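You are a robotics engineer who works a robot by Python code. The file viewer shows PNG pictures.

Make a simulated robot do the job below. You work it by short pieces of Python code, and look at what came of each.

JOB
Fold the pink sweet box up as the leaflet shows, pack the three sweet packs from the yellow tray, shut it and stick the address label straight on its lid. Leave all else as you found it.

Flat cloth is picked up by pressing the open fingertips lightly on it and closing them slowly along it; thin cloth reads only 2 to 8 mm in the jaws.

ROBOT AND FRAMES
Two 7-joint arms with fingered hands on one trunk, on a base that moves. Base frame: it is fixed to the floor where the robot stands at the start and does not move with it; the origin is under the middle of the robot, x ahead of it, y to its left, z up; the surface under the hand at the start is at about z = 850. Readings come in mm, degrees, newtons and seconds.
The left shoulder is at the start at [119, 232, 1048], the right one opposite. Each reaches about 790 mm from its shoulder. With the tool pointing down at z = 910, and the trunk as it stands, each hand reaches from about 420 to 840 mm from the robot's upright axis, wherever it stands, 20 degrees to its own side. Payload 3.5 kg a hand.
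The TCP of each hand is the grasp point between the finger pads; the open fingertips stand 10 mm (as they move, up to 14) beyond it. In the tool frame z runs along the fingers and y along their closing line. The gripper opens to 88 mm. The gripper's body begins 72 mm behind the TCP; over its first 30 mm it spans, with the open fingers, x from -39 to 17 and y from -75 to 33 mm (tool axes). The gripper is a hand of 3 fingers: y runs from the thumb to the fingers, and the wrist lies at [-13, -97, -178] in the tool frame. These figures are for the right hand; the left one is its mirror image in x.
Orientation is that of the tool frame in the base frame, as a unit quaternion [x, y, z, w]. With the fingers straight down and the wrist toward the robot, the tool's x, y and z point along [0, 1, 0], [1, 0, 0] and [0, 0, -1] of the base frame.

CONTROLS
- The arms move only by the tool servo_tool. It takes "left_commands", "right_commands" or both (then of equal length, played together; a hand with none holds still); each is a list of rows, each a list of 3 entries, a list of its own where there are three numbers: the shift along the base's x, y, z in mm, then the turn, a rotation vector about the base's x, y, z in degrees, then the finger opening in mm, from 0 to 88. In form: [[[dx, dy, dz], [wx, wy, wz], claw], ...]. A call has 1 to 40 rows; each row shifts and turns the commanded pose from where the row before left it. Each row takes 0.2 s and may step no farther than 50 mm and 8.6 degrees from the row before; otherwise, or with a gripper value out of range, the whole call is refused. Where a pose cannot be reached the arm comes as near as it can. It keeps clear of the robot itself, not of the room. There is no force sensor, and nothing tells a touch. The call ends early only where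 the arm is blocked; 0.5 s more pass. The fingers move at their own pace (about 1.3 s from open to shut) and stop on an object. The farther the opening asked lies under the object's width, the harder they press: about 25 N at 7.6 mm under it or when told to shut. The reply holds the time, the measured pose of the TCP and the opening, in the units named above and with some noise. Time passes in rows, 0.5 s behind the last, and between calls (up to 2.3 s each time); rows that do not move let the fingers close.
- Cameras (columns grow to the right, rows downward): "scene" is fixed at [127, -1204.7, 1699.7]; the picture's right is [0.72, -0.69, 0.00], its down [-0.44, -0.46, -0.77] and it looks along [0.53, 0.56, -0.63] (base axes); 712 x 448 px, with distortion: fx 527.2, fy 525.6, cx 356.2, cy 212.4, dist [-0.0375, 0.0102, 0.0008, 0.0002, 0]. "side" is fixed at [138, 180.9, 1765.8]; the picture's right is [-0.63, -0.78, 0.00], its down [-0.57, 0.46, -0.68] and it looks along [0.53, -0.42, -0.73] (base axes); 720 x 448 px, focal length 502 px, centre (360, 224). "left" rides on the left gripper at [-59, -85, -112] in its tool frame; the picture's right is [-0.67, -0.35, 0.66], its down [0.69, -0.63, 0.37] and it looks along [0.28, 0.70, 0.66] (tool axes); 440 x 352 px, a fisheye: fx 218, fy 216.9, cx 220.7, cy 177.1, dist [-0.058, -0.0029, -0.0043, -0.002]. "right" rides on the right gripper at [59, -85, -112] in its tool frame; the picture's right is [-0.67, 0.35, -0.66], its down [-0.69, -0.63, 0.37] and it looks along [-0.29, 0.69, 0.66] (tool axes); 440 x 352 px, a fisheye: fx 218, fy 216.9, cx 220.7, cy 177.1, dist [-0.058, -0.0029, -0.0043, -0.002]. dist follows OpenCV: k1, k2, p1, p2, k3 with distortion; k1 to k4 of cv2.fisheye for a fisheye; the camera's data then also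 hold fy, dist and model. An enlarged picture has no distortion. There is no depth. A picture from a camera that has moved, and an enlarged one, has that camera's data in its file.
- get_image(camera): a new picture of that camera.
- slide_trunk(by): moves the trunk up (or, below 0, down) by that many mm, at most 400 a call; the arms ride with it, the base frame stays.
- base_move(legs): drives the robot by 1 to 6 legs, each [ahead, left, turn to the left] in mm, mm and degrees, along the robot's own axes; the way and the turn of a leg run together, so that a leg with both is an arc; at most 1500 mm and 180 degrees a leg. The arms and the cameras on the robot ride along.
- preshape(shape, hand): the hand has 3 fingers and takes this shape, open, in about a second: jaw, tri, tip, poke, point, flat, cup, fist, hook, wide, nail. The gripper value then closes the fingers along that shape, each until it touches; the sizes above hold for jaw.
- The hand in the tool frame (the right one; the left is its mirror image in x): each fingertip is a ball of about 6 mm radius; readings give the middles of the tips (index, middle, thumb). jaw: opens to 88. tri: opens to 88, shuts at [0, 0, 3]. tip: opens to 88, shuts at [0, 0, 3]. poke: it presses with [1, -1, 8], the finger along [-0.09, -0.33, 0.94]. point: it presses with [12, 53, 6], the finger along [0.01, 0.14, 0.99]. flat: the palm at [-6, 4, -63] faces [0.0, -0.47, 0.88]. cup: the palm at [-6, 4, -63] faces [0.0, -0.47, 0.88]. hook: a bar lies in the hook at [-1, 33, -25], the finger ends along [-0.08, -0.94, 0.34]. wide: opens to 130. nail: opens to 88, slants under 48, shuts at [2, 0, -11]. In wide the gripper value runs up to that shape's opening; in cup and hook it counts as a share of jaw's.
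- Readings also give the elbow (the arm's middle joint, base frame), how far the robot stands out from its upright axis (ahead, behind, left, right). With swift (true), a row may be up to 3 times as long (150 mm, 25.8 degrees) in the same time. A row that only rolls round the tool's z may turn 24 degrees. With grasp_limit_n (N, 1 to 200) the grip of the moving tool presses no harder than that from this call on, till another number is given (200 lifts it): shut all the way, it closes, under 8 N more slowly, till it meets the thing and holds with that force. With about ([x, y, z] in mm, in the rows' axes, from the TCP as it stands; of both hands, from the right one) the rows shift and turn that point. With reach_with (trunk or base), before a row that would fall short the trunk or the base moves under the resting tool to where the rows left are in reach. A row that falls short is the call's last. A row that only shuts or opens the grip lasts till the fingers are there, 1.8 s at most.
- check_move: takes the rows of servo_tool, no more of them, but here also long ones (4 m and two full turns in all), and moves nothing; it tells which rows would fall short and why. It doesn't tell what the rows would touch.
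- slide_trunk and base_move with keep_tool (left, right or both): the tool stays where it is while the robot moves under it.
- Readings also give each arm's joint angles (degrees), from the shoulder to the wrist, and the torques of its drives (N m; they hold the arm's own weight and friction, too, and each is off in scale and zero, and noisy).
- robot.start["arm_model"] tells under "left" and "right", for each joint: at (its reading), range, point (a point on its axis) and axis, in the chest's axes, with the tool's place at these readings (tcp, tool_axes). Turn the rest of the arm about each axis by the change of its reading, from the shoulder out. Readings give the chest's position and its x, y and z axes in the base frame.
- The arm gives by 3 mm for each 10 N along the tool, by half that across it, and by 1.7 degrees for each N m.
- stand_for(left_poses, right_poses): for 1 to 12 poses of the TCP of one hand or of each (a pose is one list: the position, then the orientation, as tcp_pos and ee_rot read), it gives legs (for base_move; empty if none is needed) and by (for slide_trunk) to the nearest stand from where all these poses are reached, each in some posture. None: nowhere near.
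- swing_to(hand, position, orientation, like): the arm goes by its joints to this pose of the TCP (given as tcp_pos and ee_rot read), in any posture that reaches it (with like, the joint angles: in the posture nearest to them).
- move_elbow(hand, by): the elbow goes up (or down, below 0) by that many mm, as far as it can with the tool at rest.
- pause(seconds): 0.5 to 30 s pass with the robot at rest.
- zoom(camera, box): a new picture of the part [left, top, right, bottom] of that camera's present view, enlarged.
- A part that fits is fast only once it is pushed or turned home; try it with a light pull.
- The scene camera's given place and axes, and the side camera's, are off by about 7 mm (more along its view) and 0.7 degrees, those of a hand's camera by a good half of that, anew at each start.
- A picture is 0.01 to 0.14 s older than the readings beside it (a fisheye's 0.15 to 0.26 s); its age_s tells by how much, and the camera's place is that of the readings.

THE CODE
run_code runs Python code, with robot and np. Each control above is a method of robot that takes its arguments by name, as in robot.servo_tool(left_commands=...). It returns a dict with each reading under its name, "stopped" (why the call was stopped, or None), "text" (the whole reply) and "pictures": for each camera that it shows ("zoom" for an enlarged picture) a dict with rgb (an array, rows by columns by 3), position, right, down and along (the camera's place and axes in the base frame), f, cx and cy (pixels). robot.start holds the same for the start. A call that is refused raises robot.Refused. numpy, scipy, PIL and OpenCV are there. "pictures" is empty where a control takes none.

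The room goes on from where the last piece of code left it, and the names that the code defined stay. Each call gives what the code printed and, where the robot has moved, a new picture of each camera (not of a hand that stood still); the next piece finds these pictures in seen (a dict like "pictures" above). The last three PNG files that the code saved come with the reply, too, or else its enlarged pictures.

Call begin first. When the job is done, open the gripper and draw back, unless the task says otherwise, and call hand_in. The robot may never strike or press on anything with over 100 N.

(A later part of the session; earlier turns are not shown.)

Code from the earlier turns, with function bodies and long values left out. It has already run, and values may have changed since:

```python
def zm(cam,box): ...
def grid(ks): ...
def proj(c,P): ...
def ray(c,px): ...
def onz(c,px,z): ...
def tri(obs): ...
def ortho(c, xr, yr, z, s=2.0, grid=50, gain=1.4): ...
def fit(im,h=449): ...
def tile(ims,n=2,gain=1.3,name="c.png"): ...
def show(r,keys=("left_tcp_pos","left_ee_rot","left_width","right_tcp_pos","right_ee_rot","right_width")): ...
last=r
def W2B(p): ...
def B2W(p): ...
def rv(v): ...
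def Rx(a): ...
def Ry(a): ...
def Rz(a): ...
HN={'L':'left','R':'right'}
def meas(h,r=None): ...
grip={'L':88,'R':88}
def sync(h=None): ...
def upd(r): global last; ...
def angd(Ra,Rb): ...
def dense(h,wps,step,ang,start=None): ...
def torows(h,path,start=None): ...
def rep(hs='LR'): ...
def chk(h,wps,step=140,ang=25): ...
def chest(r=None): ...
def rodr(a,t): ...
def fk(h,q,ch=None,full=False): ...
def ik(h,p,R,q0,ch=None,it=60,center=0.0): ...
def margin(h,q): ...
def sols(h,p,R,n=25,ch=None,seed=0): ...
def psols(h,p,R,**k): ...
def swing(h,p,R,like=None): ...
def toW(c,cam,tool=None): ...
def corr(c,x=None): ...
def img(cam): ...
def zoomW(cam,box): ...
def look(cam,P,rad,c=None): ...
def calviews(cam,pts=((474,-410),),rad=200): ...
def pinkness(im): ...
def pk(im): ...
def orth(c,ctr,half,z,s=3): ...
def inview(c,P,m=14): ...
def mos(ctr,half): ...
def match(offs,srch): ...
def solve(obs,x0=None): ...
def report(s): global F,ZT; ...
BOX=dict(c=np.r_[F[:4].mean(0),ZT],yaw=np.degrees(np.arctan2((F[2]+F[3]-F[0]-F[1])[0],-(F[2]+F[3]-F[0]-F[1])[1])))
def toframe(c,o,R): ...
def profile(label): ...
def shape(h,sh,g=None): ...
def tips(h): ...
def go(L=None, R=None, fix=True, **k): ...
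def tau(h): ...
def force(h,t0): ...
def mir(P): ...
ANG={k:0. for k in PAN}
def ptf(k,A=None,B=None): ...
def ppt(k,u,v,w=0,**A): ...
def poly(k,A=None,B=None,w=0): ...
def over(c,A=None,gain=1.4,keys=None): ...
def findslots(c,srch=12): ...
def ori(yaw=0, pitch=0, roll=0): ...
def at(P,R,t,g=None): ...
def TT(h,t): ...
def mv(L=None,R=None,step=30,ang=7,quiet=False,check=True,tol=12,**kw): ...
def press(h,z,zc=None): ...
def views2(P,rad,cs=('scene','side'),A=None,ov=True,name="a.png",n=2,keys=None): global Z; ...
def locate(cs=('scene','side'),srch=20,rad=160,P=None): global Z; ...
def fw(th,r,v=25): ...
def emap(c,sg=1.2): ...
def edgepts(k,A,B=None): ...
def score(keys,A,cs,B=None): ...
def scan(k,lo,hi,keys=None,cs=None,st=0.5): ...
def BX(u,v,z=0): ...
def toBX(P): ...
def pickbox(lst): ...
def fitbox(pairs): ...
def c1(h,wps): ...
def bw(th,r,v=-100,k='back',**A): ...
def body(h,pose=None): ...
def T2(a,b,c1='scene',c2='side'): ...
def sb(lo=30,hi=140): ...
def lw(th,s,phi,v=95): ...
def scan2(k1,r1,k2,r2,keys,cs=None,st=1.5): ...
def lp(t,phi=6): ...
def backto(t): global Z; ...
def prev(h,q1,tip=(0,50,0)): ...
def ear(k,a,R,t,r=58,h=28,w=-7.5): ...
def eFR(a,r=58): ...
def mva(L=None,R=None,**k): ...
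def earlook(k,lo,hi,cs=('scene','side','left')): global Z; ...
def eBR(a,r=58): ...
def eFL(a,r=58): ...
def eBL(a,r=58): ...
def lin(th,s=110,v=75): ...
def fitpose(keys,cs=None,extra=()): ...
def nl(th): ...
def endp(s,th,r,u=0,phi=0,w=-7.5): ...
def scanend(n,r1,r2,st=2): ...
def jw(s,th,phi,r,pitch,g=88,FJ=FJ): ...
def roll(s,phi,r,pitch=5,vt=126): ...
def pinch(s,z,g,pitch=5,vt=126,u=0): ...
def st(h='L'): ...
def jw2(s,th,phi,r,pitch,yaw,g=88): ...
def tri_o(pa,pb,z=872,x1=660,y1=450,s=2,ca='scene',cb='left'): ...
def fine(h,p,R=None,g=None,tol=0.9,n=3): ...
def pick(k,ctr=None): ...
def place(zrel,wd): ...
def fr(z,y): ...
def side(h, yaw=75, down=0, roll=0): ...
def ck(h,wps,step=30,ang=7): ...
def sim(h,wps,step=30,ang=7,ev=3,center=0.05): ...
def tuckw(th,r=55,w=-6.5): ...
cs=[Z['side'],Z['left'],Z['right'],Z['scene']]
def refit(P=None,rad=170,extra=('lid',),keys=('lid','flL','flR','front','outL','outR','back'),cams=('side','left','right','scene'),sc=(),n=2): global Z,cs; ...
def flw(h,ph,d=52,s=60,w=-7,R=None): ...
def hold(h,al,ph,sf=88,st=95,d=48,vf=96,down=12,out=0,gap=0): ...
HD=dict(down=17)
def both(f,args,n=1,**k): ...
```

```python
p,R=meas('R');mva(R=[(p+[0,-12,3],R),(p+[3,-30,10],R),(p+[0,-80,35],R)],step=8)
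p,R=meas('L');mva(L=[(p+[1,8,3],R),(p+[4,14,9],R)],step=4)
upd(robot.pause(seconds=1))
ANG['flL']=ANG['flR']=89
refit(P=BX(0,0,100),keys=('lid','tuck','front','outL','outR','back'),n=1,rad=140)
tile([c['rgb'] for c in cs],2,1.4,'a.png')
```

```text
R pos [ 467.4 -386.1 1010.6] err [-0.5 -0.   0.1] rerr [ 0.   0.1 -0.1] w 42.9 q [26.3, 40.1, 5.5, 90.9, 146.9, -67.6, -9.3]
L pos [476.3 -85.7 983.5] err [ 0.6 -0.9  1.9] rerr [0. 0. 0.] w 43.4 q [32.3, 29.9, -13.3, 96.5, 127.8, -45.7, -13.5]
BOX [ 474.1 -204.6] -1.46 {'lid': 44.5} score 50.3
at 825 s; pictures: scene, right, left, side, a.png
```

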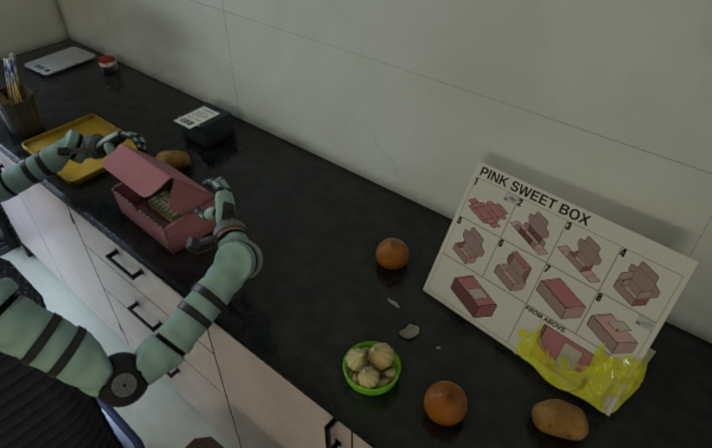

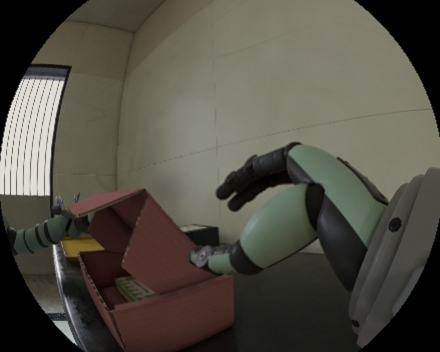

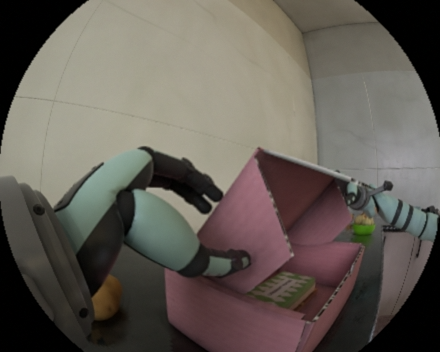

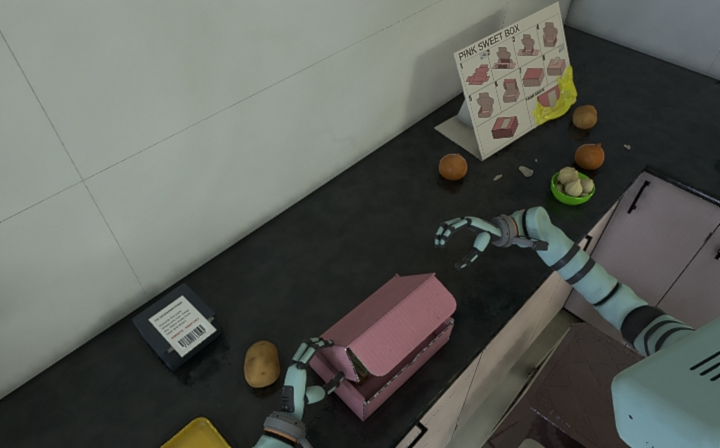

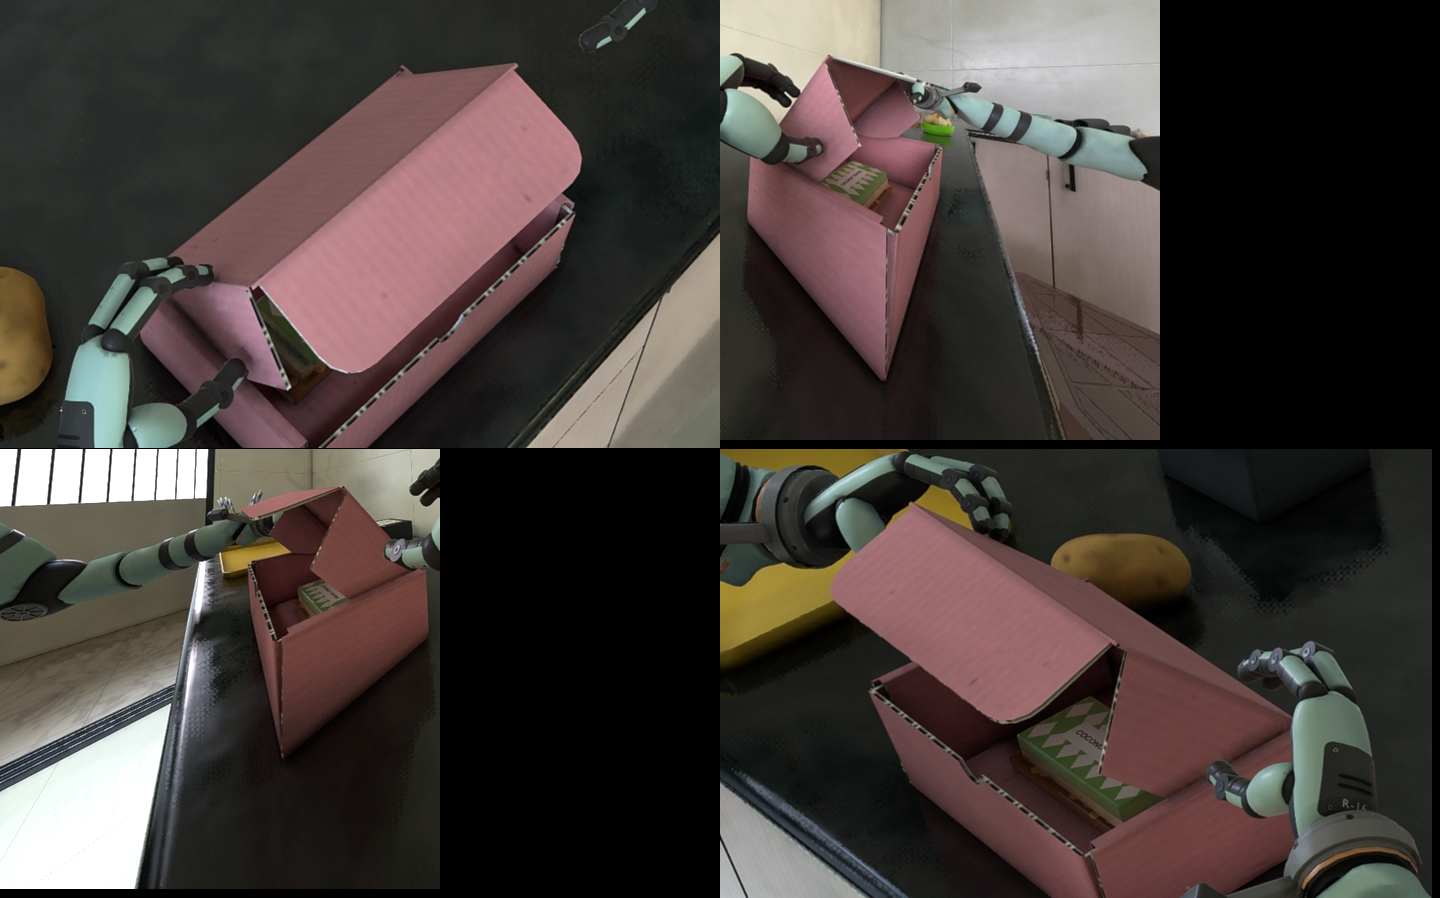

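```python
RB=ori(70,0)
TP=np.array([0,0,3.])
wg=at(ppt('lid',152+85,-55,-15),RB,TP)
wr=[(BX(30,-230,220),ori(70,30),8),(wg[0]+[15,-20,50],RB),wg]
ck('R',wr);sim('R',wr)
go(R=wr,step=25)
p,R=meas('L');mva(L=[(p+[0,12,2],R),(p+[0,60,30],R)],step=8)
upd(robot.pause(seconds=1.5))
refit(P=BX(0,0,100),keys=('lid','tuck','front','outL','outR','back'),n=1,rad=140)
tile([c['rgb'] for c in cs],2,1.4,'a.png')
```

```text
R 16 every row is in reach
0 [ 30.  43.   5.  88. 147. -72. -11.] 0.0 [ 138. -585.  930.]
3 [ 39.  50.   2.  84. 146. -83. -14.] 0.0 [ 170. -604.  979.]
6 [ 49.  56.  -1.  81. 144. -94. -18.] 0.0 [ 194. -613. 1026.]
9 [ 59.  56. -13.  84. 134. -96. -11.] 0.0 [ 226. -597. 1059.]
12 [  74.   50.  -29.   82.  125. -100.    3.] 0.0 [ 273. -549. 1094.]
15 [ 73.  45. -35.  86. 116. -97.   8.] 0.0 [ 282. -527. 1072.]
R pos [ 505.3 -261.6 1007.4] err [ 1.2 -1.3 -0.2] rerr [ 0.   0.  -0.1] w 7.2 q [73.0, 45.7, -35.2, 87.8, 116.3, -96.3, 8.4]
L pos [ 476.2  -25.5 1013.5] err [-0.9  0.2  0.4] rerr [-0.  -0.  -0.2] w 43.1 q [31.2, 36.8, -7.2, 97.7, 135.1, -51.3, -9.8]
BOX [ 473.8 -204. ] -1.41 {'lid': 41.9} score 48.8
at 834 s; pictures: scene, right, left, side, a.png
```

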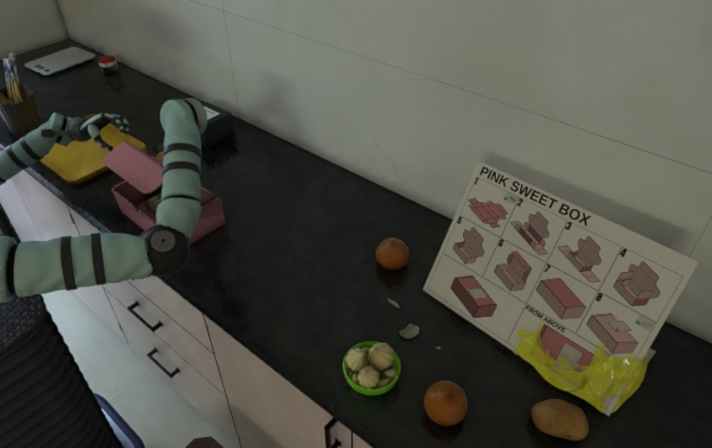

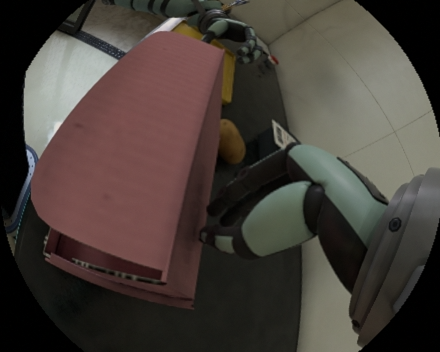

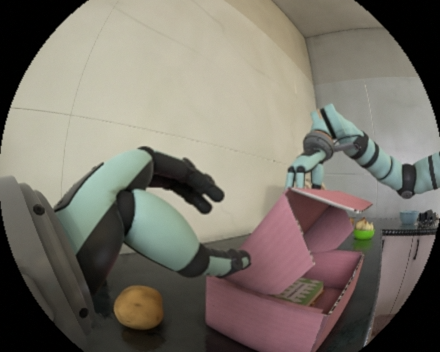

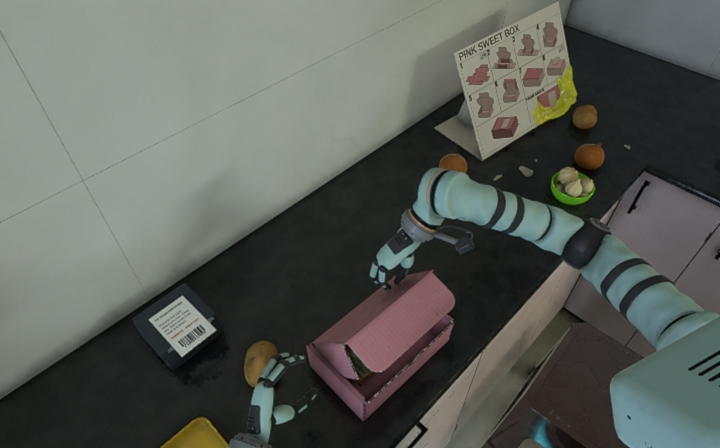

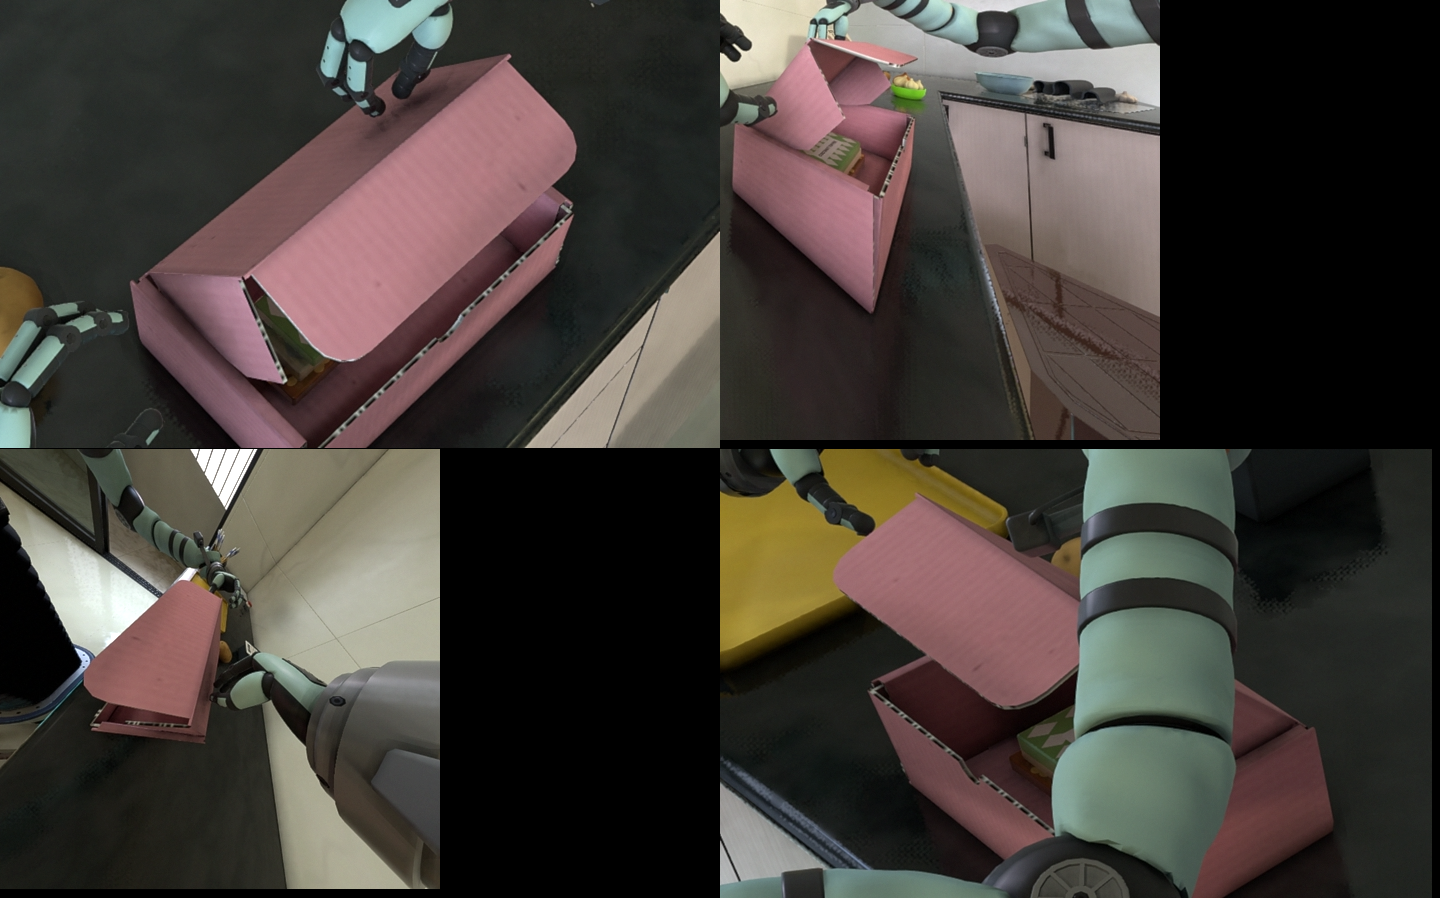

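```python
ANG['lid']=42.
def pinch(al,th,a=40,r=44,v=0,up=0,ex=0):
    Pf=ppt('lid',296-a,v,-7.5,lid=al);Pt=ppt('tuck',296+r,v,-7,lid=al,tuck=th)
    y=Pf-Pt;D=np.linalg.norm(y);y/=D
    x=Rz(BOX['yaw'])@np.array([0,1,0.]);z=np.cross(x,y);R=np.c_[x,y,z]
    return ((Pf+Pt)/2-z*(3+up),R,float(D-12+ex))
for a,t in ((42,68),(48,85),(54,106),(63,106),(70,106)):
    w=pinch(a,t);print(a,t,toBX(w[0]).round(0),round(np.degrees(np.arctan2(w[1][0,2],-w[1][2,2]))),round(w[2]),toBX(ppt('tuck',369,0,-1.5,lid=a,tuck=t)).round(0),toBX(ppt('tuck',340,0,-7,lid=a,tuck=t)).round(0),body('L',w))
print(toBX(ppt('front',-151.5,50,1.5)))
wl=[(BX(-20,190,230),ori(-30,10),75),(BX(-30,60,240),ori(-10,0)),pinch(42,68,up=50,ex=8),pinch(42,68,up=4),pinch(48,85),pinch(54,106),pinch(63,106),pinch(70,106)]
ck('L',wl);sim('L',wl)
```

```text
42 68 [-20.  -0. 174.] -14 66 [-84.  -0. 167.] [-58.  -0. 181.] {'cam': ([-81.0, -66.0, 315.0], 25), 'flange': ([-43.0, 13.0, 306.0], 44), 'wrist': ([-69.0, 13.0, 371.0], 48)}
48 85 [-28.   0. 157.] 1 60 [-82.  -0. 131.] [-63.   0. 154.] {'cam': ([-123.0, -66.0, 277.0], 25), 'flange': ([-84.0, 13.0, 279.0], 44), 'wrist': ([-126.0, 13.0, 334.0], 48)}
54 106 [-30.   0. 140.] 18 50 [-65.  -0.  99.] [-59.  -0. 128.] {'cam': ([-157.0, -66.0, 227.0], 25), 'flange': ([-120.0, 13.0, 240.0], 44), 'wrist': ([-177.0, 13.0, 280.0], 48)}
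63 106 [-39.  -0. 123.] 27 50 [-67.  -0.  77.] [-65.  -0. 106.] {'cam': ([-177.0, -66.0, 188.0], 25), 'flange': ([-143.0, 13.0, 207.0], 44), 'wrist': ([-206.0, 13.0, 238.0], 48)}
70 106 [-43.   0. 108.] 34 50 [-65.  -0.  59.] [-68.  -0.  88.] {'cam': ([-189.0, -66.0, 157.0], 25), 'flange': ([-157.0, 13.0, 179.0], 44), 'wrist': ([-223.0, 13.0, 202.0], 48)}
[-75.93548803  50.          75.99034705]
L 29 every row is in reach
0 [ 33.  43. -10. 101. 128. -47.  -4.] 0.0 [158. 269. 932.]
3 [ 44.  62. -22. 111. 107. -41.  21.] 0.0 [ 174.  324. 1026.]
6 [ 61.  71. -34. 117.  94. -56.  47.] 0.0 [ 196.  329. 1103.]
9 [ 80.  70. -45. 119.  96. -82.  63.] 0.0 [ 229.  304. 1158.]
12 [ 97.  55. -58. 113.  99. -99.  93.] 0.0 [ 284.  227. 1194.]
15 [ 109.   40.  -67.   97.  110. -109.  108.] 0.0 [ 310.  136. 1225.]
18 [ 110.   29.  -71.   81.  116. -110.  109.] 0.0 [ 318.   79. 1215.]
21 [ 107.   31.  -74.   95.  101. -106.  119.] 0.0 [ 321.   95. 1200.]
24 [ 106.   31.  -81.  107.   84. -108.  135.] 0.0 [ 322.   97. 1194.]
27 [ 105.   28.  -90.  115.   71. -119.  153.] 0.0 [ 325.   82. 1178.]
28 [ 103.   25.  -95.  116.   67. -126.  162.] 0.0 [ 326.   71. 1163.]
at 834 s; pictures: scene, side
```

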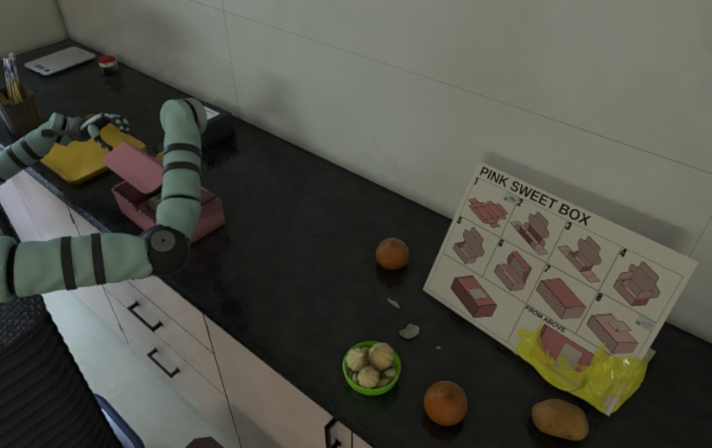

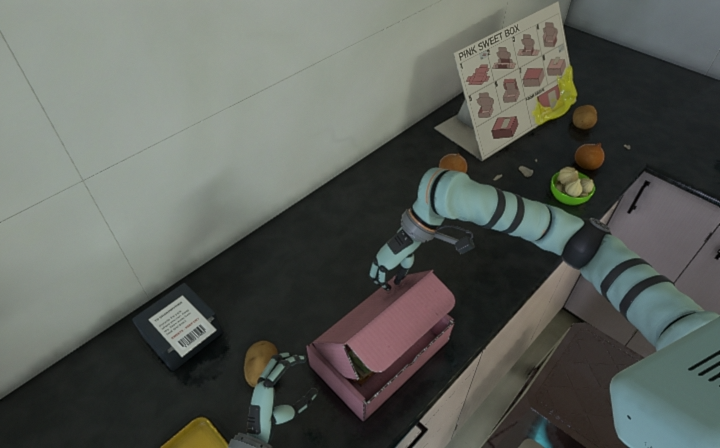

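```python
from scipy.optimize import brentq
def pinch(al,th,g=64,r=44,vf=20,vt=38,up=0):
    Pt=ppt('tuck',296+r,vt,-7,lid=al,tuck=th)
    F=lambda a:ppt('lid',296-a,vf,-7.5,lid=al)
    a=brentq(lambda a:np.linalg.norm(F(a)-Pt)-(g+12),5,120);Pf=F(a)
    y=Pf-Pt;y/=np.linalg.norm(y)
    x=Rz(BOX['yaw'])@np.array([0,1,0.]);z=np.cross(x,y);z/=np.linalg.norm(z);R=np.c_[np.cross(y,z),y,z]
    return ((Pf+Pt)/2-z*(3+up),R,g)
for a,t in ((42,68),(48,85),(54,106),(63,106),(68,106)):
    w=pinch(a,t);print(a,t,toBX(w[0]).round(0),round(np.degrees(np.arctan2(w[1][0,2],-w[1][2,2]))),body('L',w))
wl=[(BX(-20,190,230),ori(-30,10),64),(BX(-30,90,240),ori(-14,0)),pinch(42,68,up=45),pinch(42,68,up=8)]
ck('L',wl+[pinch(48,85),pinch(54,106),pinch(63,106),pinch(68,106)]);sim('L',wl+[pinch(48,85),pinch(54,106),pinch(63,106),pinch(68,106)],ev=5)
go(L=wl,step=25)
refit(P=BX(0,0,130),keys=('lid','tuck','front','outL','outR','back'),n=1,rad=140,sc=[('tuck',55,85)])
```

```text
42 68 [-22.  29. 176.] -12 {'cam': ([-101.0, -13.0, 317.0], 25), 'flange': ([-45.0, 55.0, 306.0], 44), 'wrist': ([-73.0, 65.0, 369.0], 48)}
48 85 [-27.  29. 156.] -1 {'cam': ([-131.0, -13.0, 279.0], 25), 'flange': ([-75.0, 55.0, 279.0], 44), 'wrist': ([-114.0, 65.0, 336.0], 48)}
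54 106 [-22.  29. 135.] 6 {'cam': ([-141.0, -13.0, 244.0], 25), 'flange': ([-85.0, 55.0, 251.0], 44), 'wrist': ([-132.0, 65.0, 302.0], 48)}
63 106 [-30.  29. 118.] 15 {'cam': ([-165.0, -13.0, 208.0], 25), 'flange': ([-111.0, 55.0, 223.0], 44), 'wrist': ([-164.0, 65.0, 267.0], 48)}
68 106 [-34.  29. 109.] 20 {'cam': ([-175.0, -13.0, 186.0], 25), 'flange': ([-123.0, 55.0, 206.0], 44), 'wrist': ([-180.0, 65.0, 245.0], 48)}
L 26 every row is in reach
0 [ 33.  43. -10. 101. 128. -47.  -4.] 0.0 [158. 269. 932.]
5 [ 55.  70. -30. 116.  96. -49.  40.] 0.0 [ 187.  332. 1082.]
10 [ 86.  65. -49. 118.  97. -89.  74.] 0.0 [ 250.  281. 1169.]
15 [ 104.   41.  -63.   96.  110. -105.   96.] 0.0 [ 311.  150. 1208.]
20 [  98.   39.  -68.  105.   92. -100.  104.] 0.0 [ 318.  146. 1168.]
25 [  91.   37.  -77.  119.   61. -105.  121.] 0.0 [ 318.  150. 1124.]
L pos [ 453.  -174.5 1039.7] err [-1.5  0.1  0.9] rerr [0.1 0.  0.2] w 65.8 q [102.6, 38.1, -65.9, 95.0, 109.3, -102.6, 97.4]
BOX [ 473.5 -204.4] -1.52 {'lid': 41.8} score 41.3
tuck 63.5 each [('side', 63.5, np.float32(1.2)), ('left', 60.0, np.float32(3.1)), ('right', 63.5, np.float32(3.0)), ('scene', 67.0, np.float32(2.0))]
at 839 s; pictures: scene, left, side, a.png
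```

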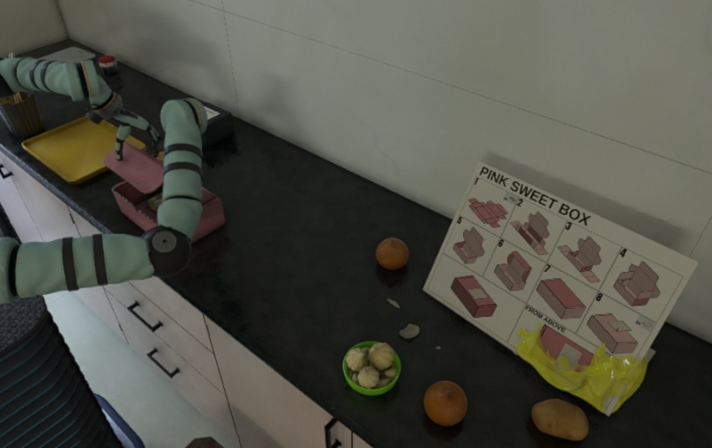

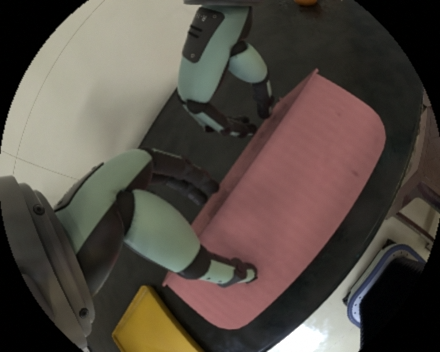

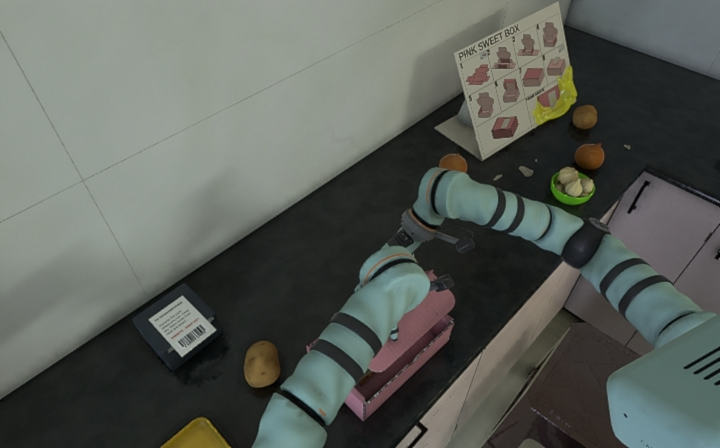

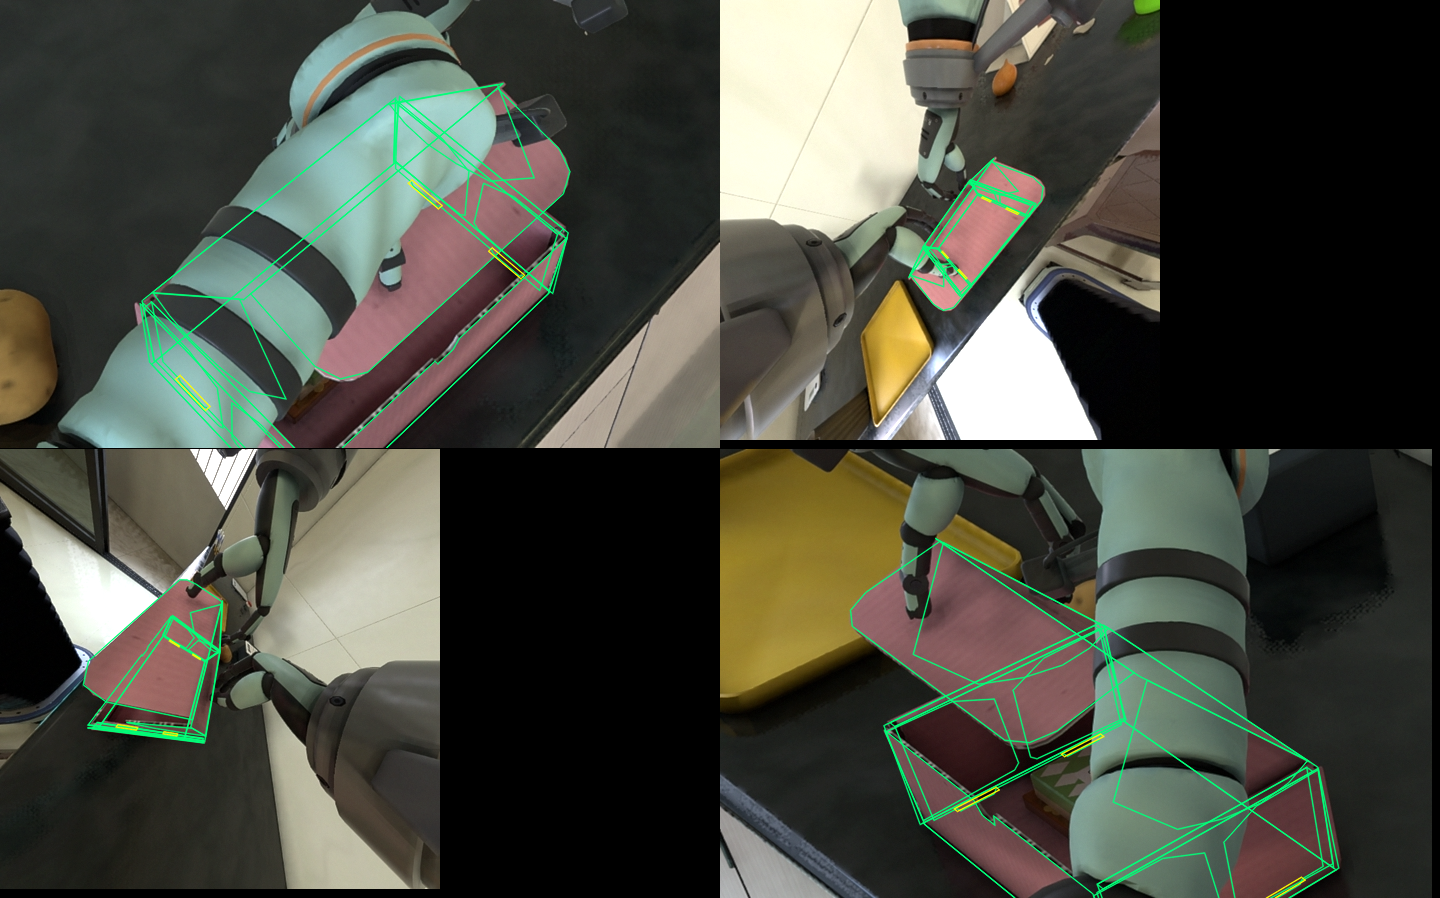

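```python
mva(L=[pinch(43,66,up=2),pinch(45,70)],step=5)
RB=ori(78,0,8)
wr=[(BX(70,-55,165),RB),(BX(108,-20,120),RB),(BX(104,-12,62),RB)]
ck('R',wr+[(BX(89,-12,60),RB)])
go(R=wr,step=20)
fine('R',BX(90,-12,60),RB,n=2)
print([toBX(t).round(1) for t in tips('R')],B2W(last['right_elbow']))
ANG['lid']=45;ANG['tuck']=70
refit(P=BX(0,0,110),keys=('lid','tuck','front','outL','outR','back'),n=1,rad=140,extra=('lid','tuck'))
```

```text
L pos [ 449.  -175.6 1024.9] err [ 1.2 -1.   0.3] rerr [-0.3 -0.  -0. ] w 57.1 q [100.8, 38.6, -66.7, 99.6, 102.9, -100.6, 99.8]
R 8 every row is in reach
R pos [ 575.9 -218.6  917.6] err [-1.3  0.5  0.6] rerr [-0.  -0.4 -0. ] w 7.2 q [81.5, 24.4, -37.2, 41.3, 118.4, -97.6, -21.7]
R pos [ 564.  -217.3  914.8] err [ 0.8  1.5 -0.2] rerr [-0.2  0.3  0.1] w 7.2 q [78.9, 26.2, -37.6, 47.9, 118.3, -97.6, -17.9]
[array([86.8, -0.6, 56.5]), array([101.1,  -2.3,  54.6]), array([ 88.6, -20.5,  57. ])] [ 311.20081993 -431.75680617 1060.2       ]
BOX [ 473.5 -204.4] -1.46 {'lid': 45.2, 'tuck': 68.5} score 37.8
at 845 s; pictures: scene, right, left, side, a.png
```

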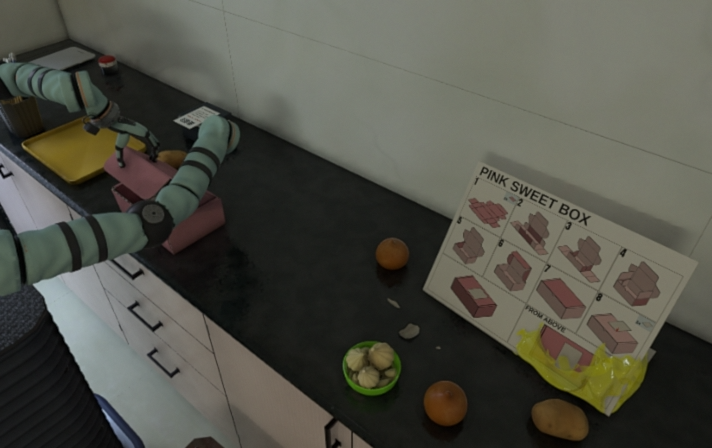

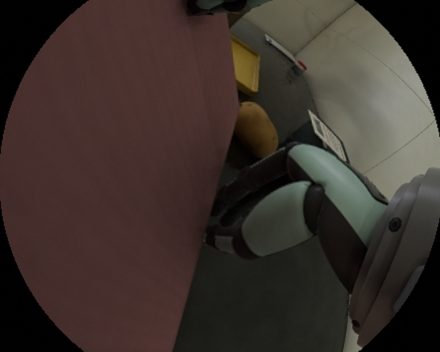

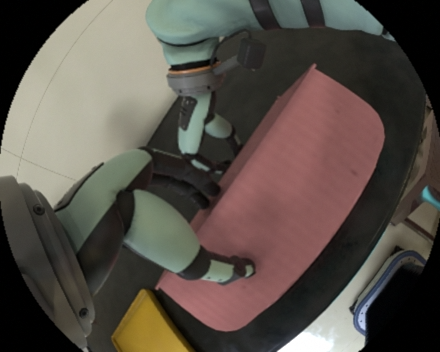

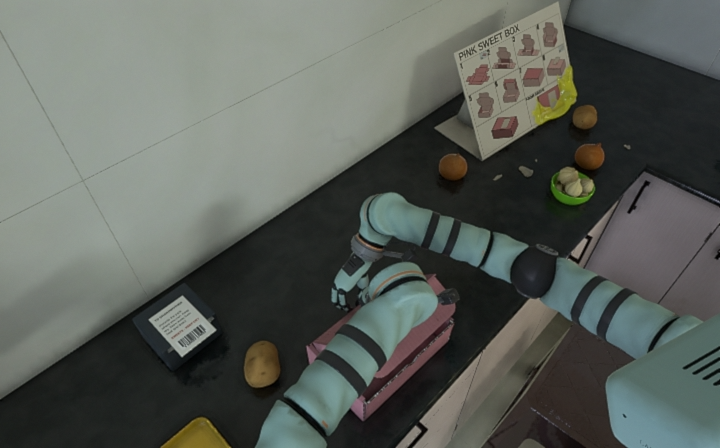

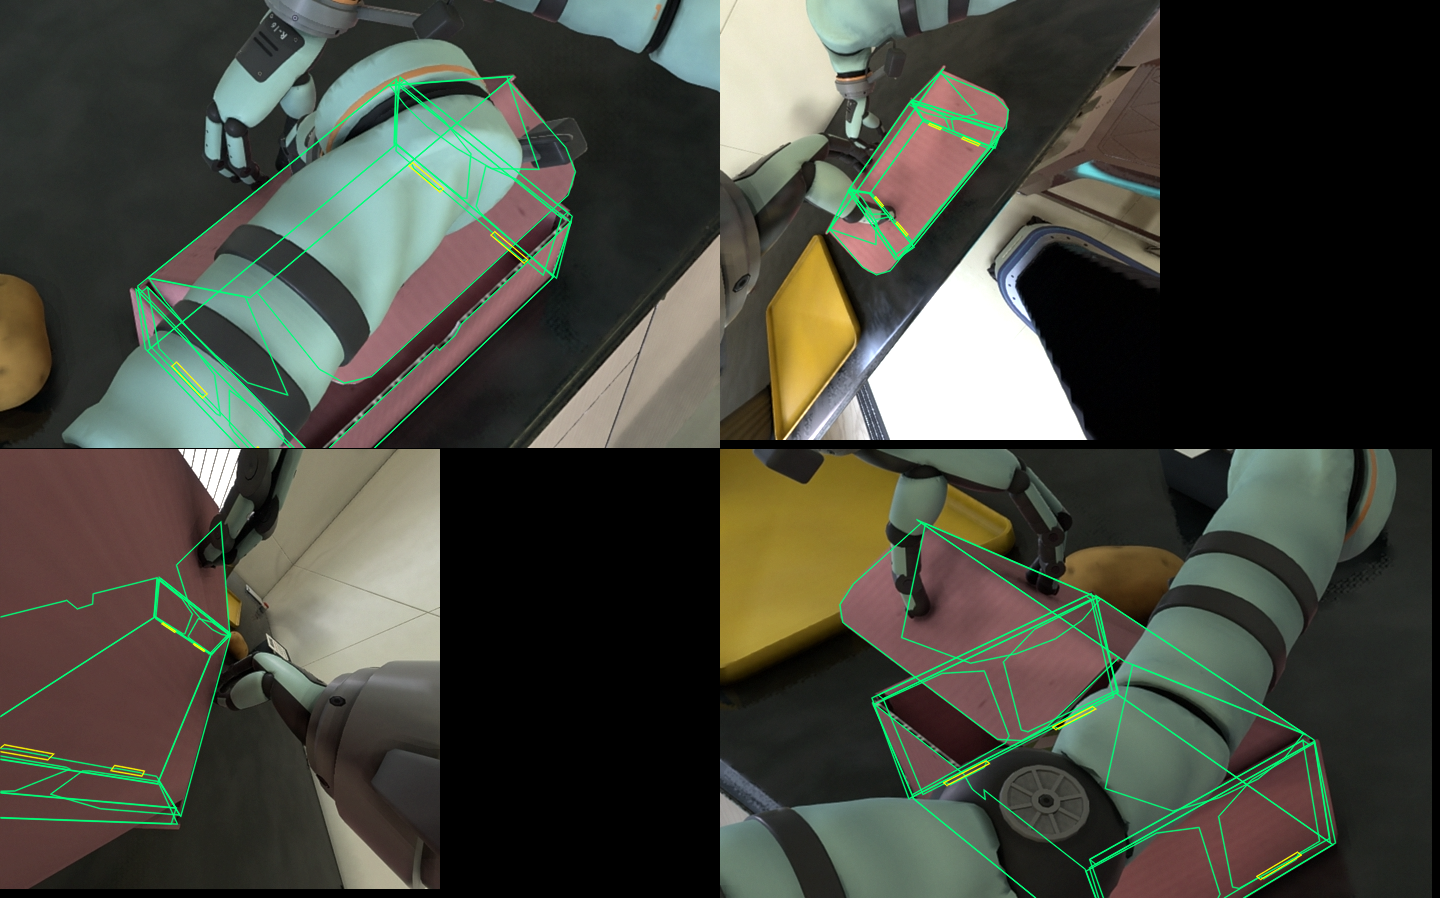

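```python
rep();print(last['left_fingertips'],grip,[toBX(t).round(1) for t in tips('L')])
def inpanel(k,P,**A):
    R,t=ptf(k,{**ANG,**A});return (R.T@(P-t)).round(1)
T=tips('L');print(inpanel('lid',T[0]),inpanel('lid',T[1]),inpanel('tuck',T[2]))
```

```text
L pos [ 446.4 -175.7 1024.2] err [-1.4 -1.1 -0.4] rerr [-0.3 -0.  -0. ] w 56.4 q [100.8, 38.7, -66.8, 99.9, 103.0, -100.7, 100.0]
R pos [ 564.  -217.3  914.8] err [ 0.8  1.5 -0.2] rerr [-0.2  0.3  0.1] w 7.2 q [78.9, 26.2, -37.6, 47.9, 118.3, -97.6, -17.9]
[[-4.8, 33.9, 2.8], [9.2, 33.2, 3.8], [-0.1, -35.8, 3.0]] {'L': 64, 'R': 8} [array([  3.2,  15.2, 161.8]), array([  5.7,  28.9, 160.4]), array([-62.7,  36.4, 171.3])]
[265.   15.2  -3.7] [262.3  28.9  -4.5] [339.2  36.4  -5.2]
at 845 s; pictures: none, as the robot has not moved
```

```python
mva(L=[pinch(46,72,g=60)+(3,)],step=5);upd(robot.pause(seconds=0.6));print(last['left_width'])
mva(L=[pinch(a,t,g=60) for a,t in ((47,77),(48,82),(49,87),(50,92))],step=6)
ANG['lid']=50;ANG['tuck']=90
refit(P=BX(0,0,110),keys=('lid','tuck','front','outL','outR','back'),n=1,rad=140,extra=('lid','tuck'))
T=tips('L');print(last['left_width'],inpanel('lid',T[0]),inpanel('lid',T[1]),inpanel('tuck',T[2]))
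```

```text
L pos [ 445.7 -172.1 1022.8] err [ 1.1  2.5 -1. ] rerr [0.3 0.3 0.1] w 59.6 q [100.6, 39.6, -67.4, 103.8, 98.3, -100.5, 102.3]
59.6
L pos [ 445.4 -174.5 1007.5] err [-0.4  0.1  1.6] rerr [-0.4 -0.1 -0.2] w 60.1 q [97.9, 39.8, -69.8, 111.3, 84.6, -99.9, 108.6]
BOX [ 473.5 -204.5] -1.39 {'lid': 50.7, 'tuck': 82.9} score 36.0
60.1 [257.1  15.6  -9.7] [255.5  29.2 -10.6] [339.7  38.7  -5. ]
at 848 s; pictures: scene, left, side, a.png
```

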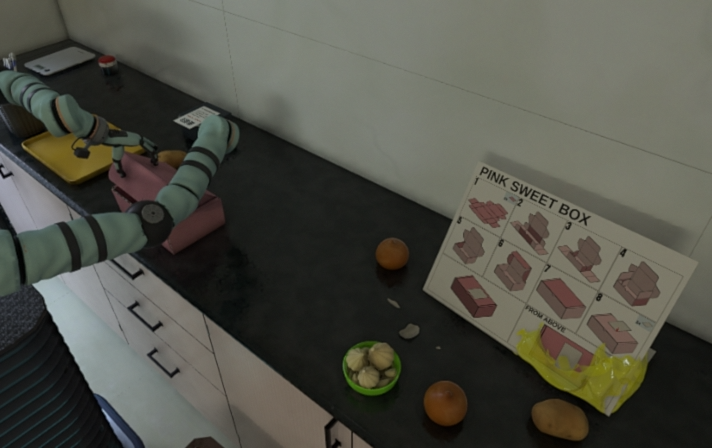

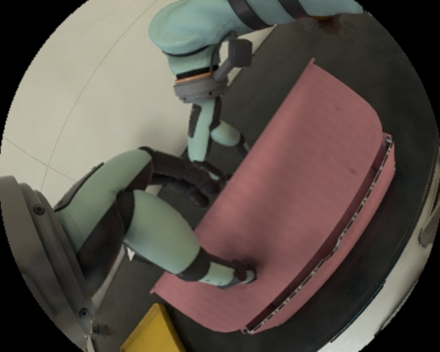

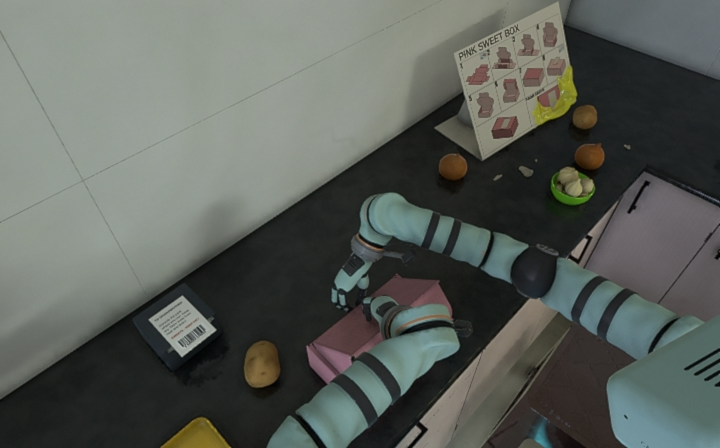

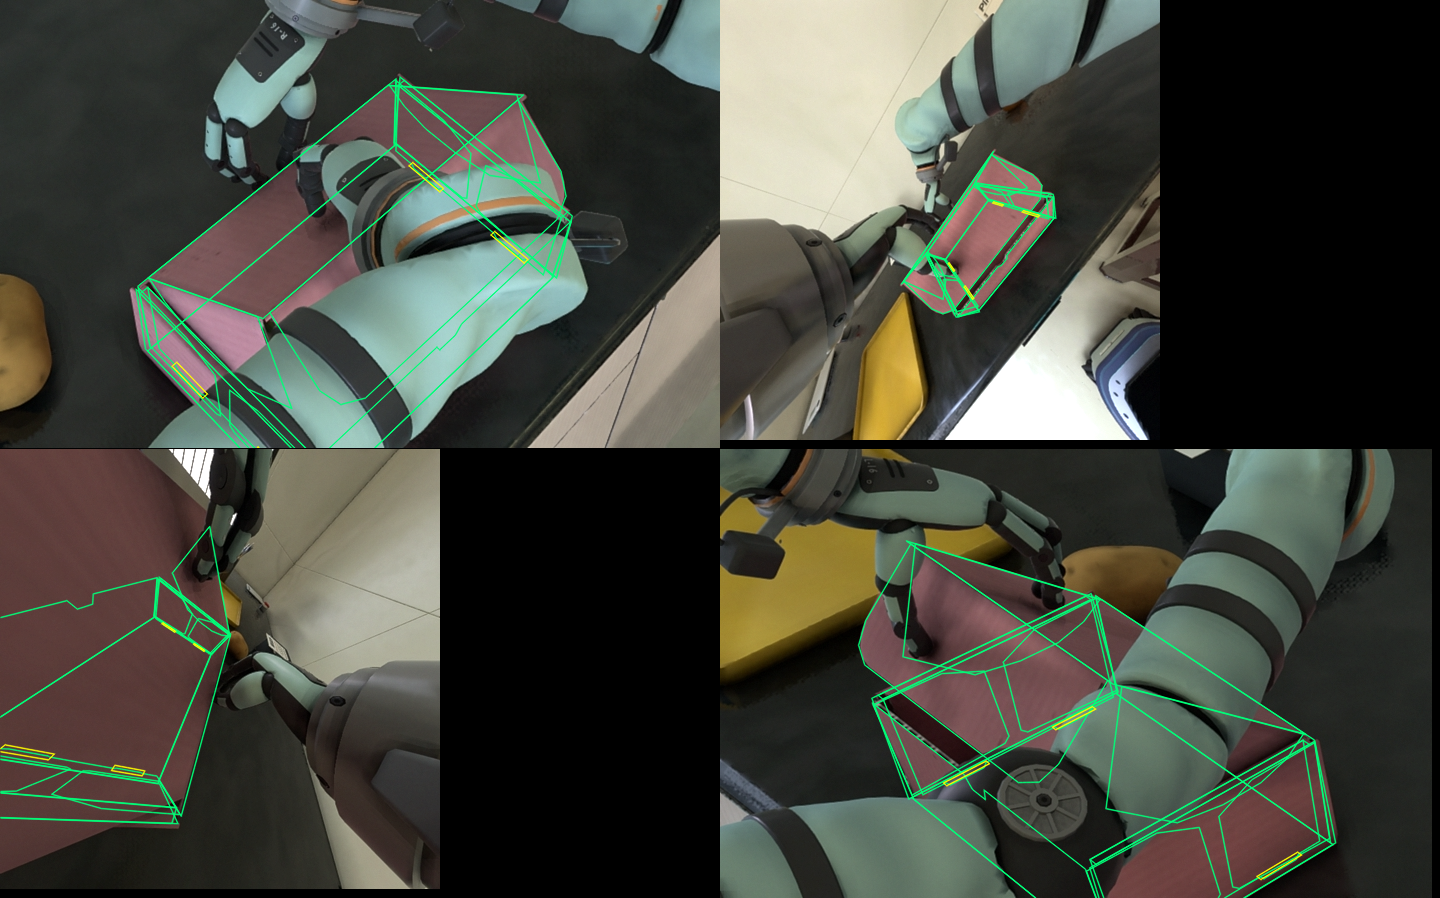

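```python
def pinch(al,th,g=60,r=44,vf=20,vt=38,up=0,wt=-4.8,wf=-5.5):
    Pt=ppt('tuck',296+r,vt,wt,lid=al,tuck=th)
    F=lambda a:ppt('lid',296-a,vf,wf,lid=al)
    a=brentq(lambda a:np.linalg.norm(F(a)-Pt)-(g+12),5,120);Pf=F(a)
    y=Pf-Pt;y/=np.linalg.norm(y)
    x=Rz(BOX['yaw'])@np.array([0,1,0.]);z=np.cross(x,y);z/=np.linalg.norm(z);R=np.c_[np.cross(y,z),y,z]
    return ((Pf+Pt)/2-z*(3+up),R,g)
mva(L=[pinch(a,t) for a,t in ((51.5,88),(52,93),(53,98),(54,102),(55,106),(56,107))],step=6)
ANG['lid']=56;ANG['tuck']=104
refit(P=BX(-20,0,100),keys=('lid','tuck','front','outL','outR','back'),n=1,rad=140,extra=('lid','tuck'))
T=tips('L');print(last['left_width'],inpanel('lid',T[0]),inpanel('lid',T[1]),inpanel('tuck',T[2]),'tip',toBX(ppt('tuck',369,0,-1.5)).round(1))
```

```text
L pos [ 448.7 -175.3  984.7] err [-1.9 -0.4 -0.3] rerr [ 0.3 -0.  -0. ] w 59.2 q [95.4, 38.6, -72.0, 112.1, 78.0, -99.6, 110.3]
BOX [ 476.5 -205.3] -1.62 {'lid': 57.1, 'tuck': 99.4} score 36.8
59.2 [242.9  15.8  -3.9] [241.5  29.4  -4.9] [340.2  38.1  -6.3] tip [-73.4   0.   94.7]
at 849 s; pictures: scene, left, side, a.png
```

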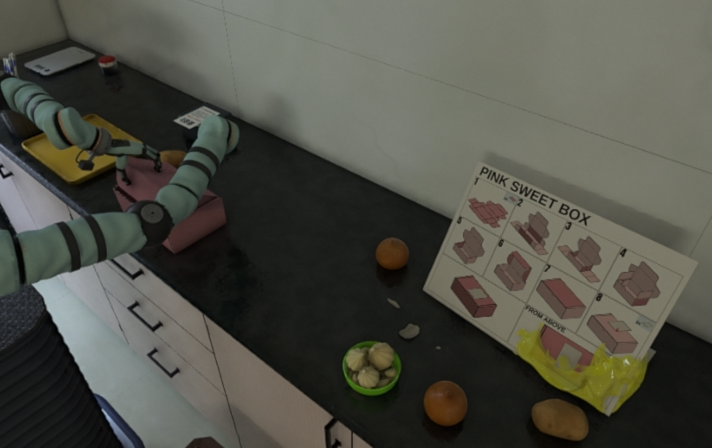

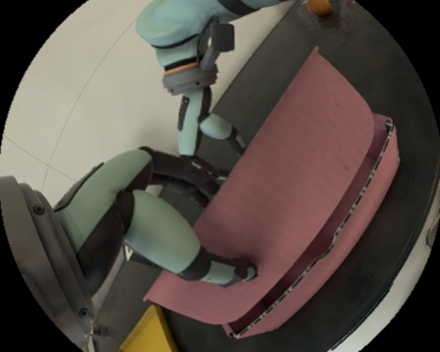

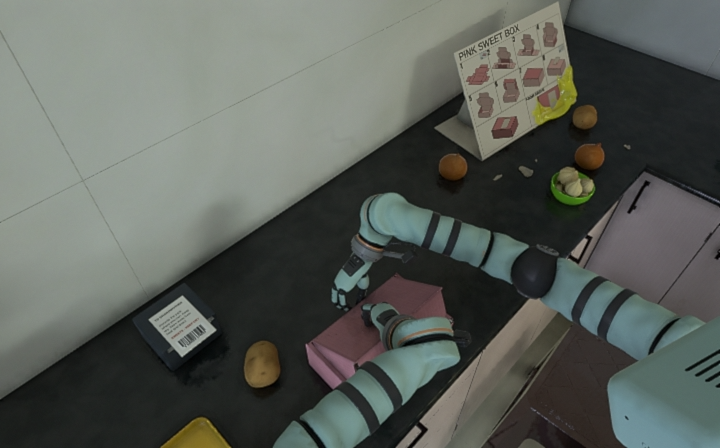

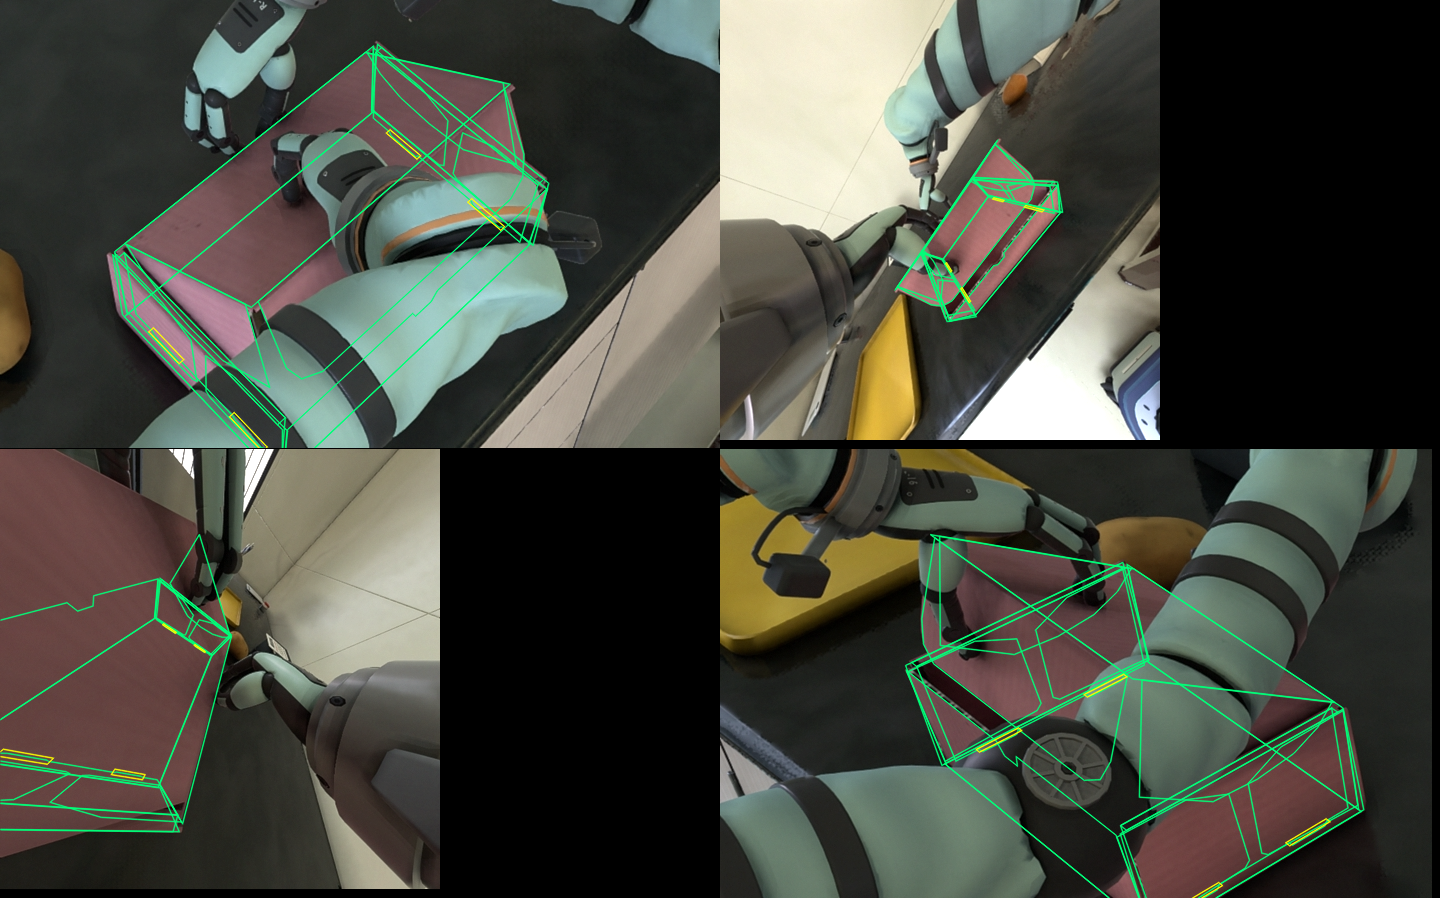

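```python
mva(L=[pinch(a,t) for a,t in ((57,104),(58,107),(59.5,107),(61,107))],step=6)
ANG['lid']=61.5;ANG['tuck']=104
refit(P=BX(-40,0,90),keys=('lid','tuck','front','outL','outR','back'),n=1,rad=120,extra=('lid','tuck'))
T=tips('L');print(last['left_width'],inpanel('lid',T[0]),inpanel('lid',T[1]),inpanel('tuck',T[2]),'tip',toBX(ppt('tuck',369,0,-1.5)).round(1))
cz=look('left',BX(-75,-40,80),45);tile([cz['rgb'],over(cz,keys=['tuck','front'])],2,1.3,'b.png')
```

```text
L pos [ 450.2 -177.1  976.4] err [ 0.8 -1.6  0.4] rerr [-0.  -0.1  0.2] w 59.2 q [93.6, 38.1, -73.7, 114.8, 70.6, -100.9, 114.0]
BOX [ 478.1 -205.7] -1.73 {'lid': 60.7, 'tuck': 105.2} score 33.3
59.2 [240.2  14.4  -4.8] [238.7  28.   -5.7] [341.4  37.   -5. ] tip [-67.4  -0.   82.7]
at 851 s; pictures: scene, left, side, a.png, b.png
```

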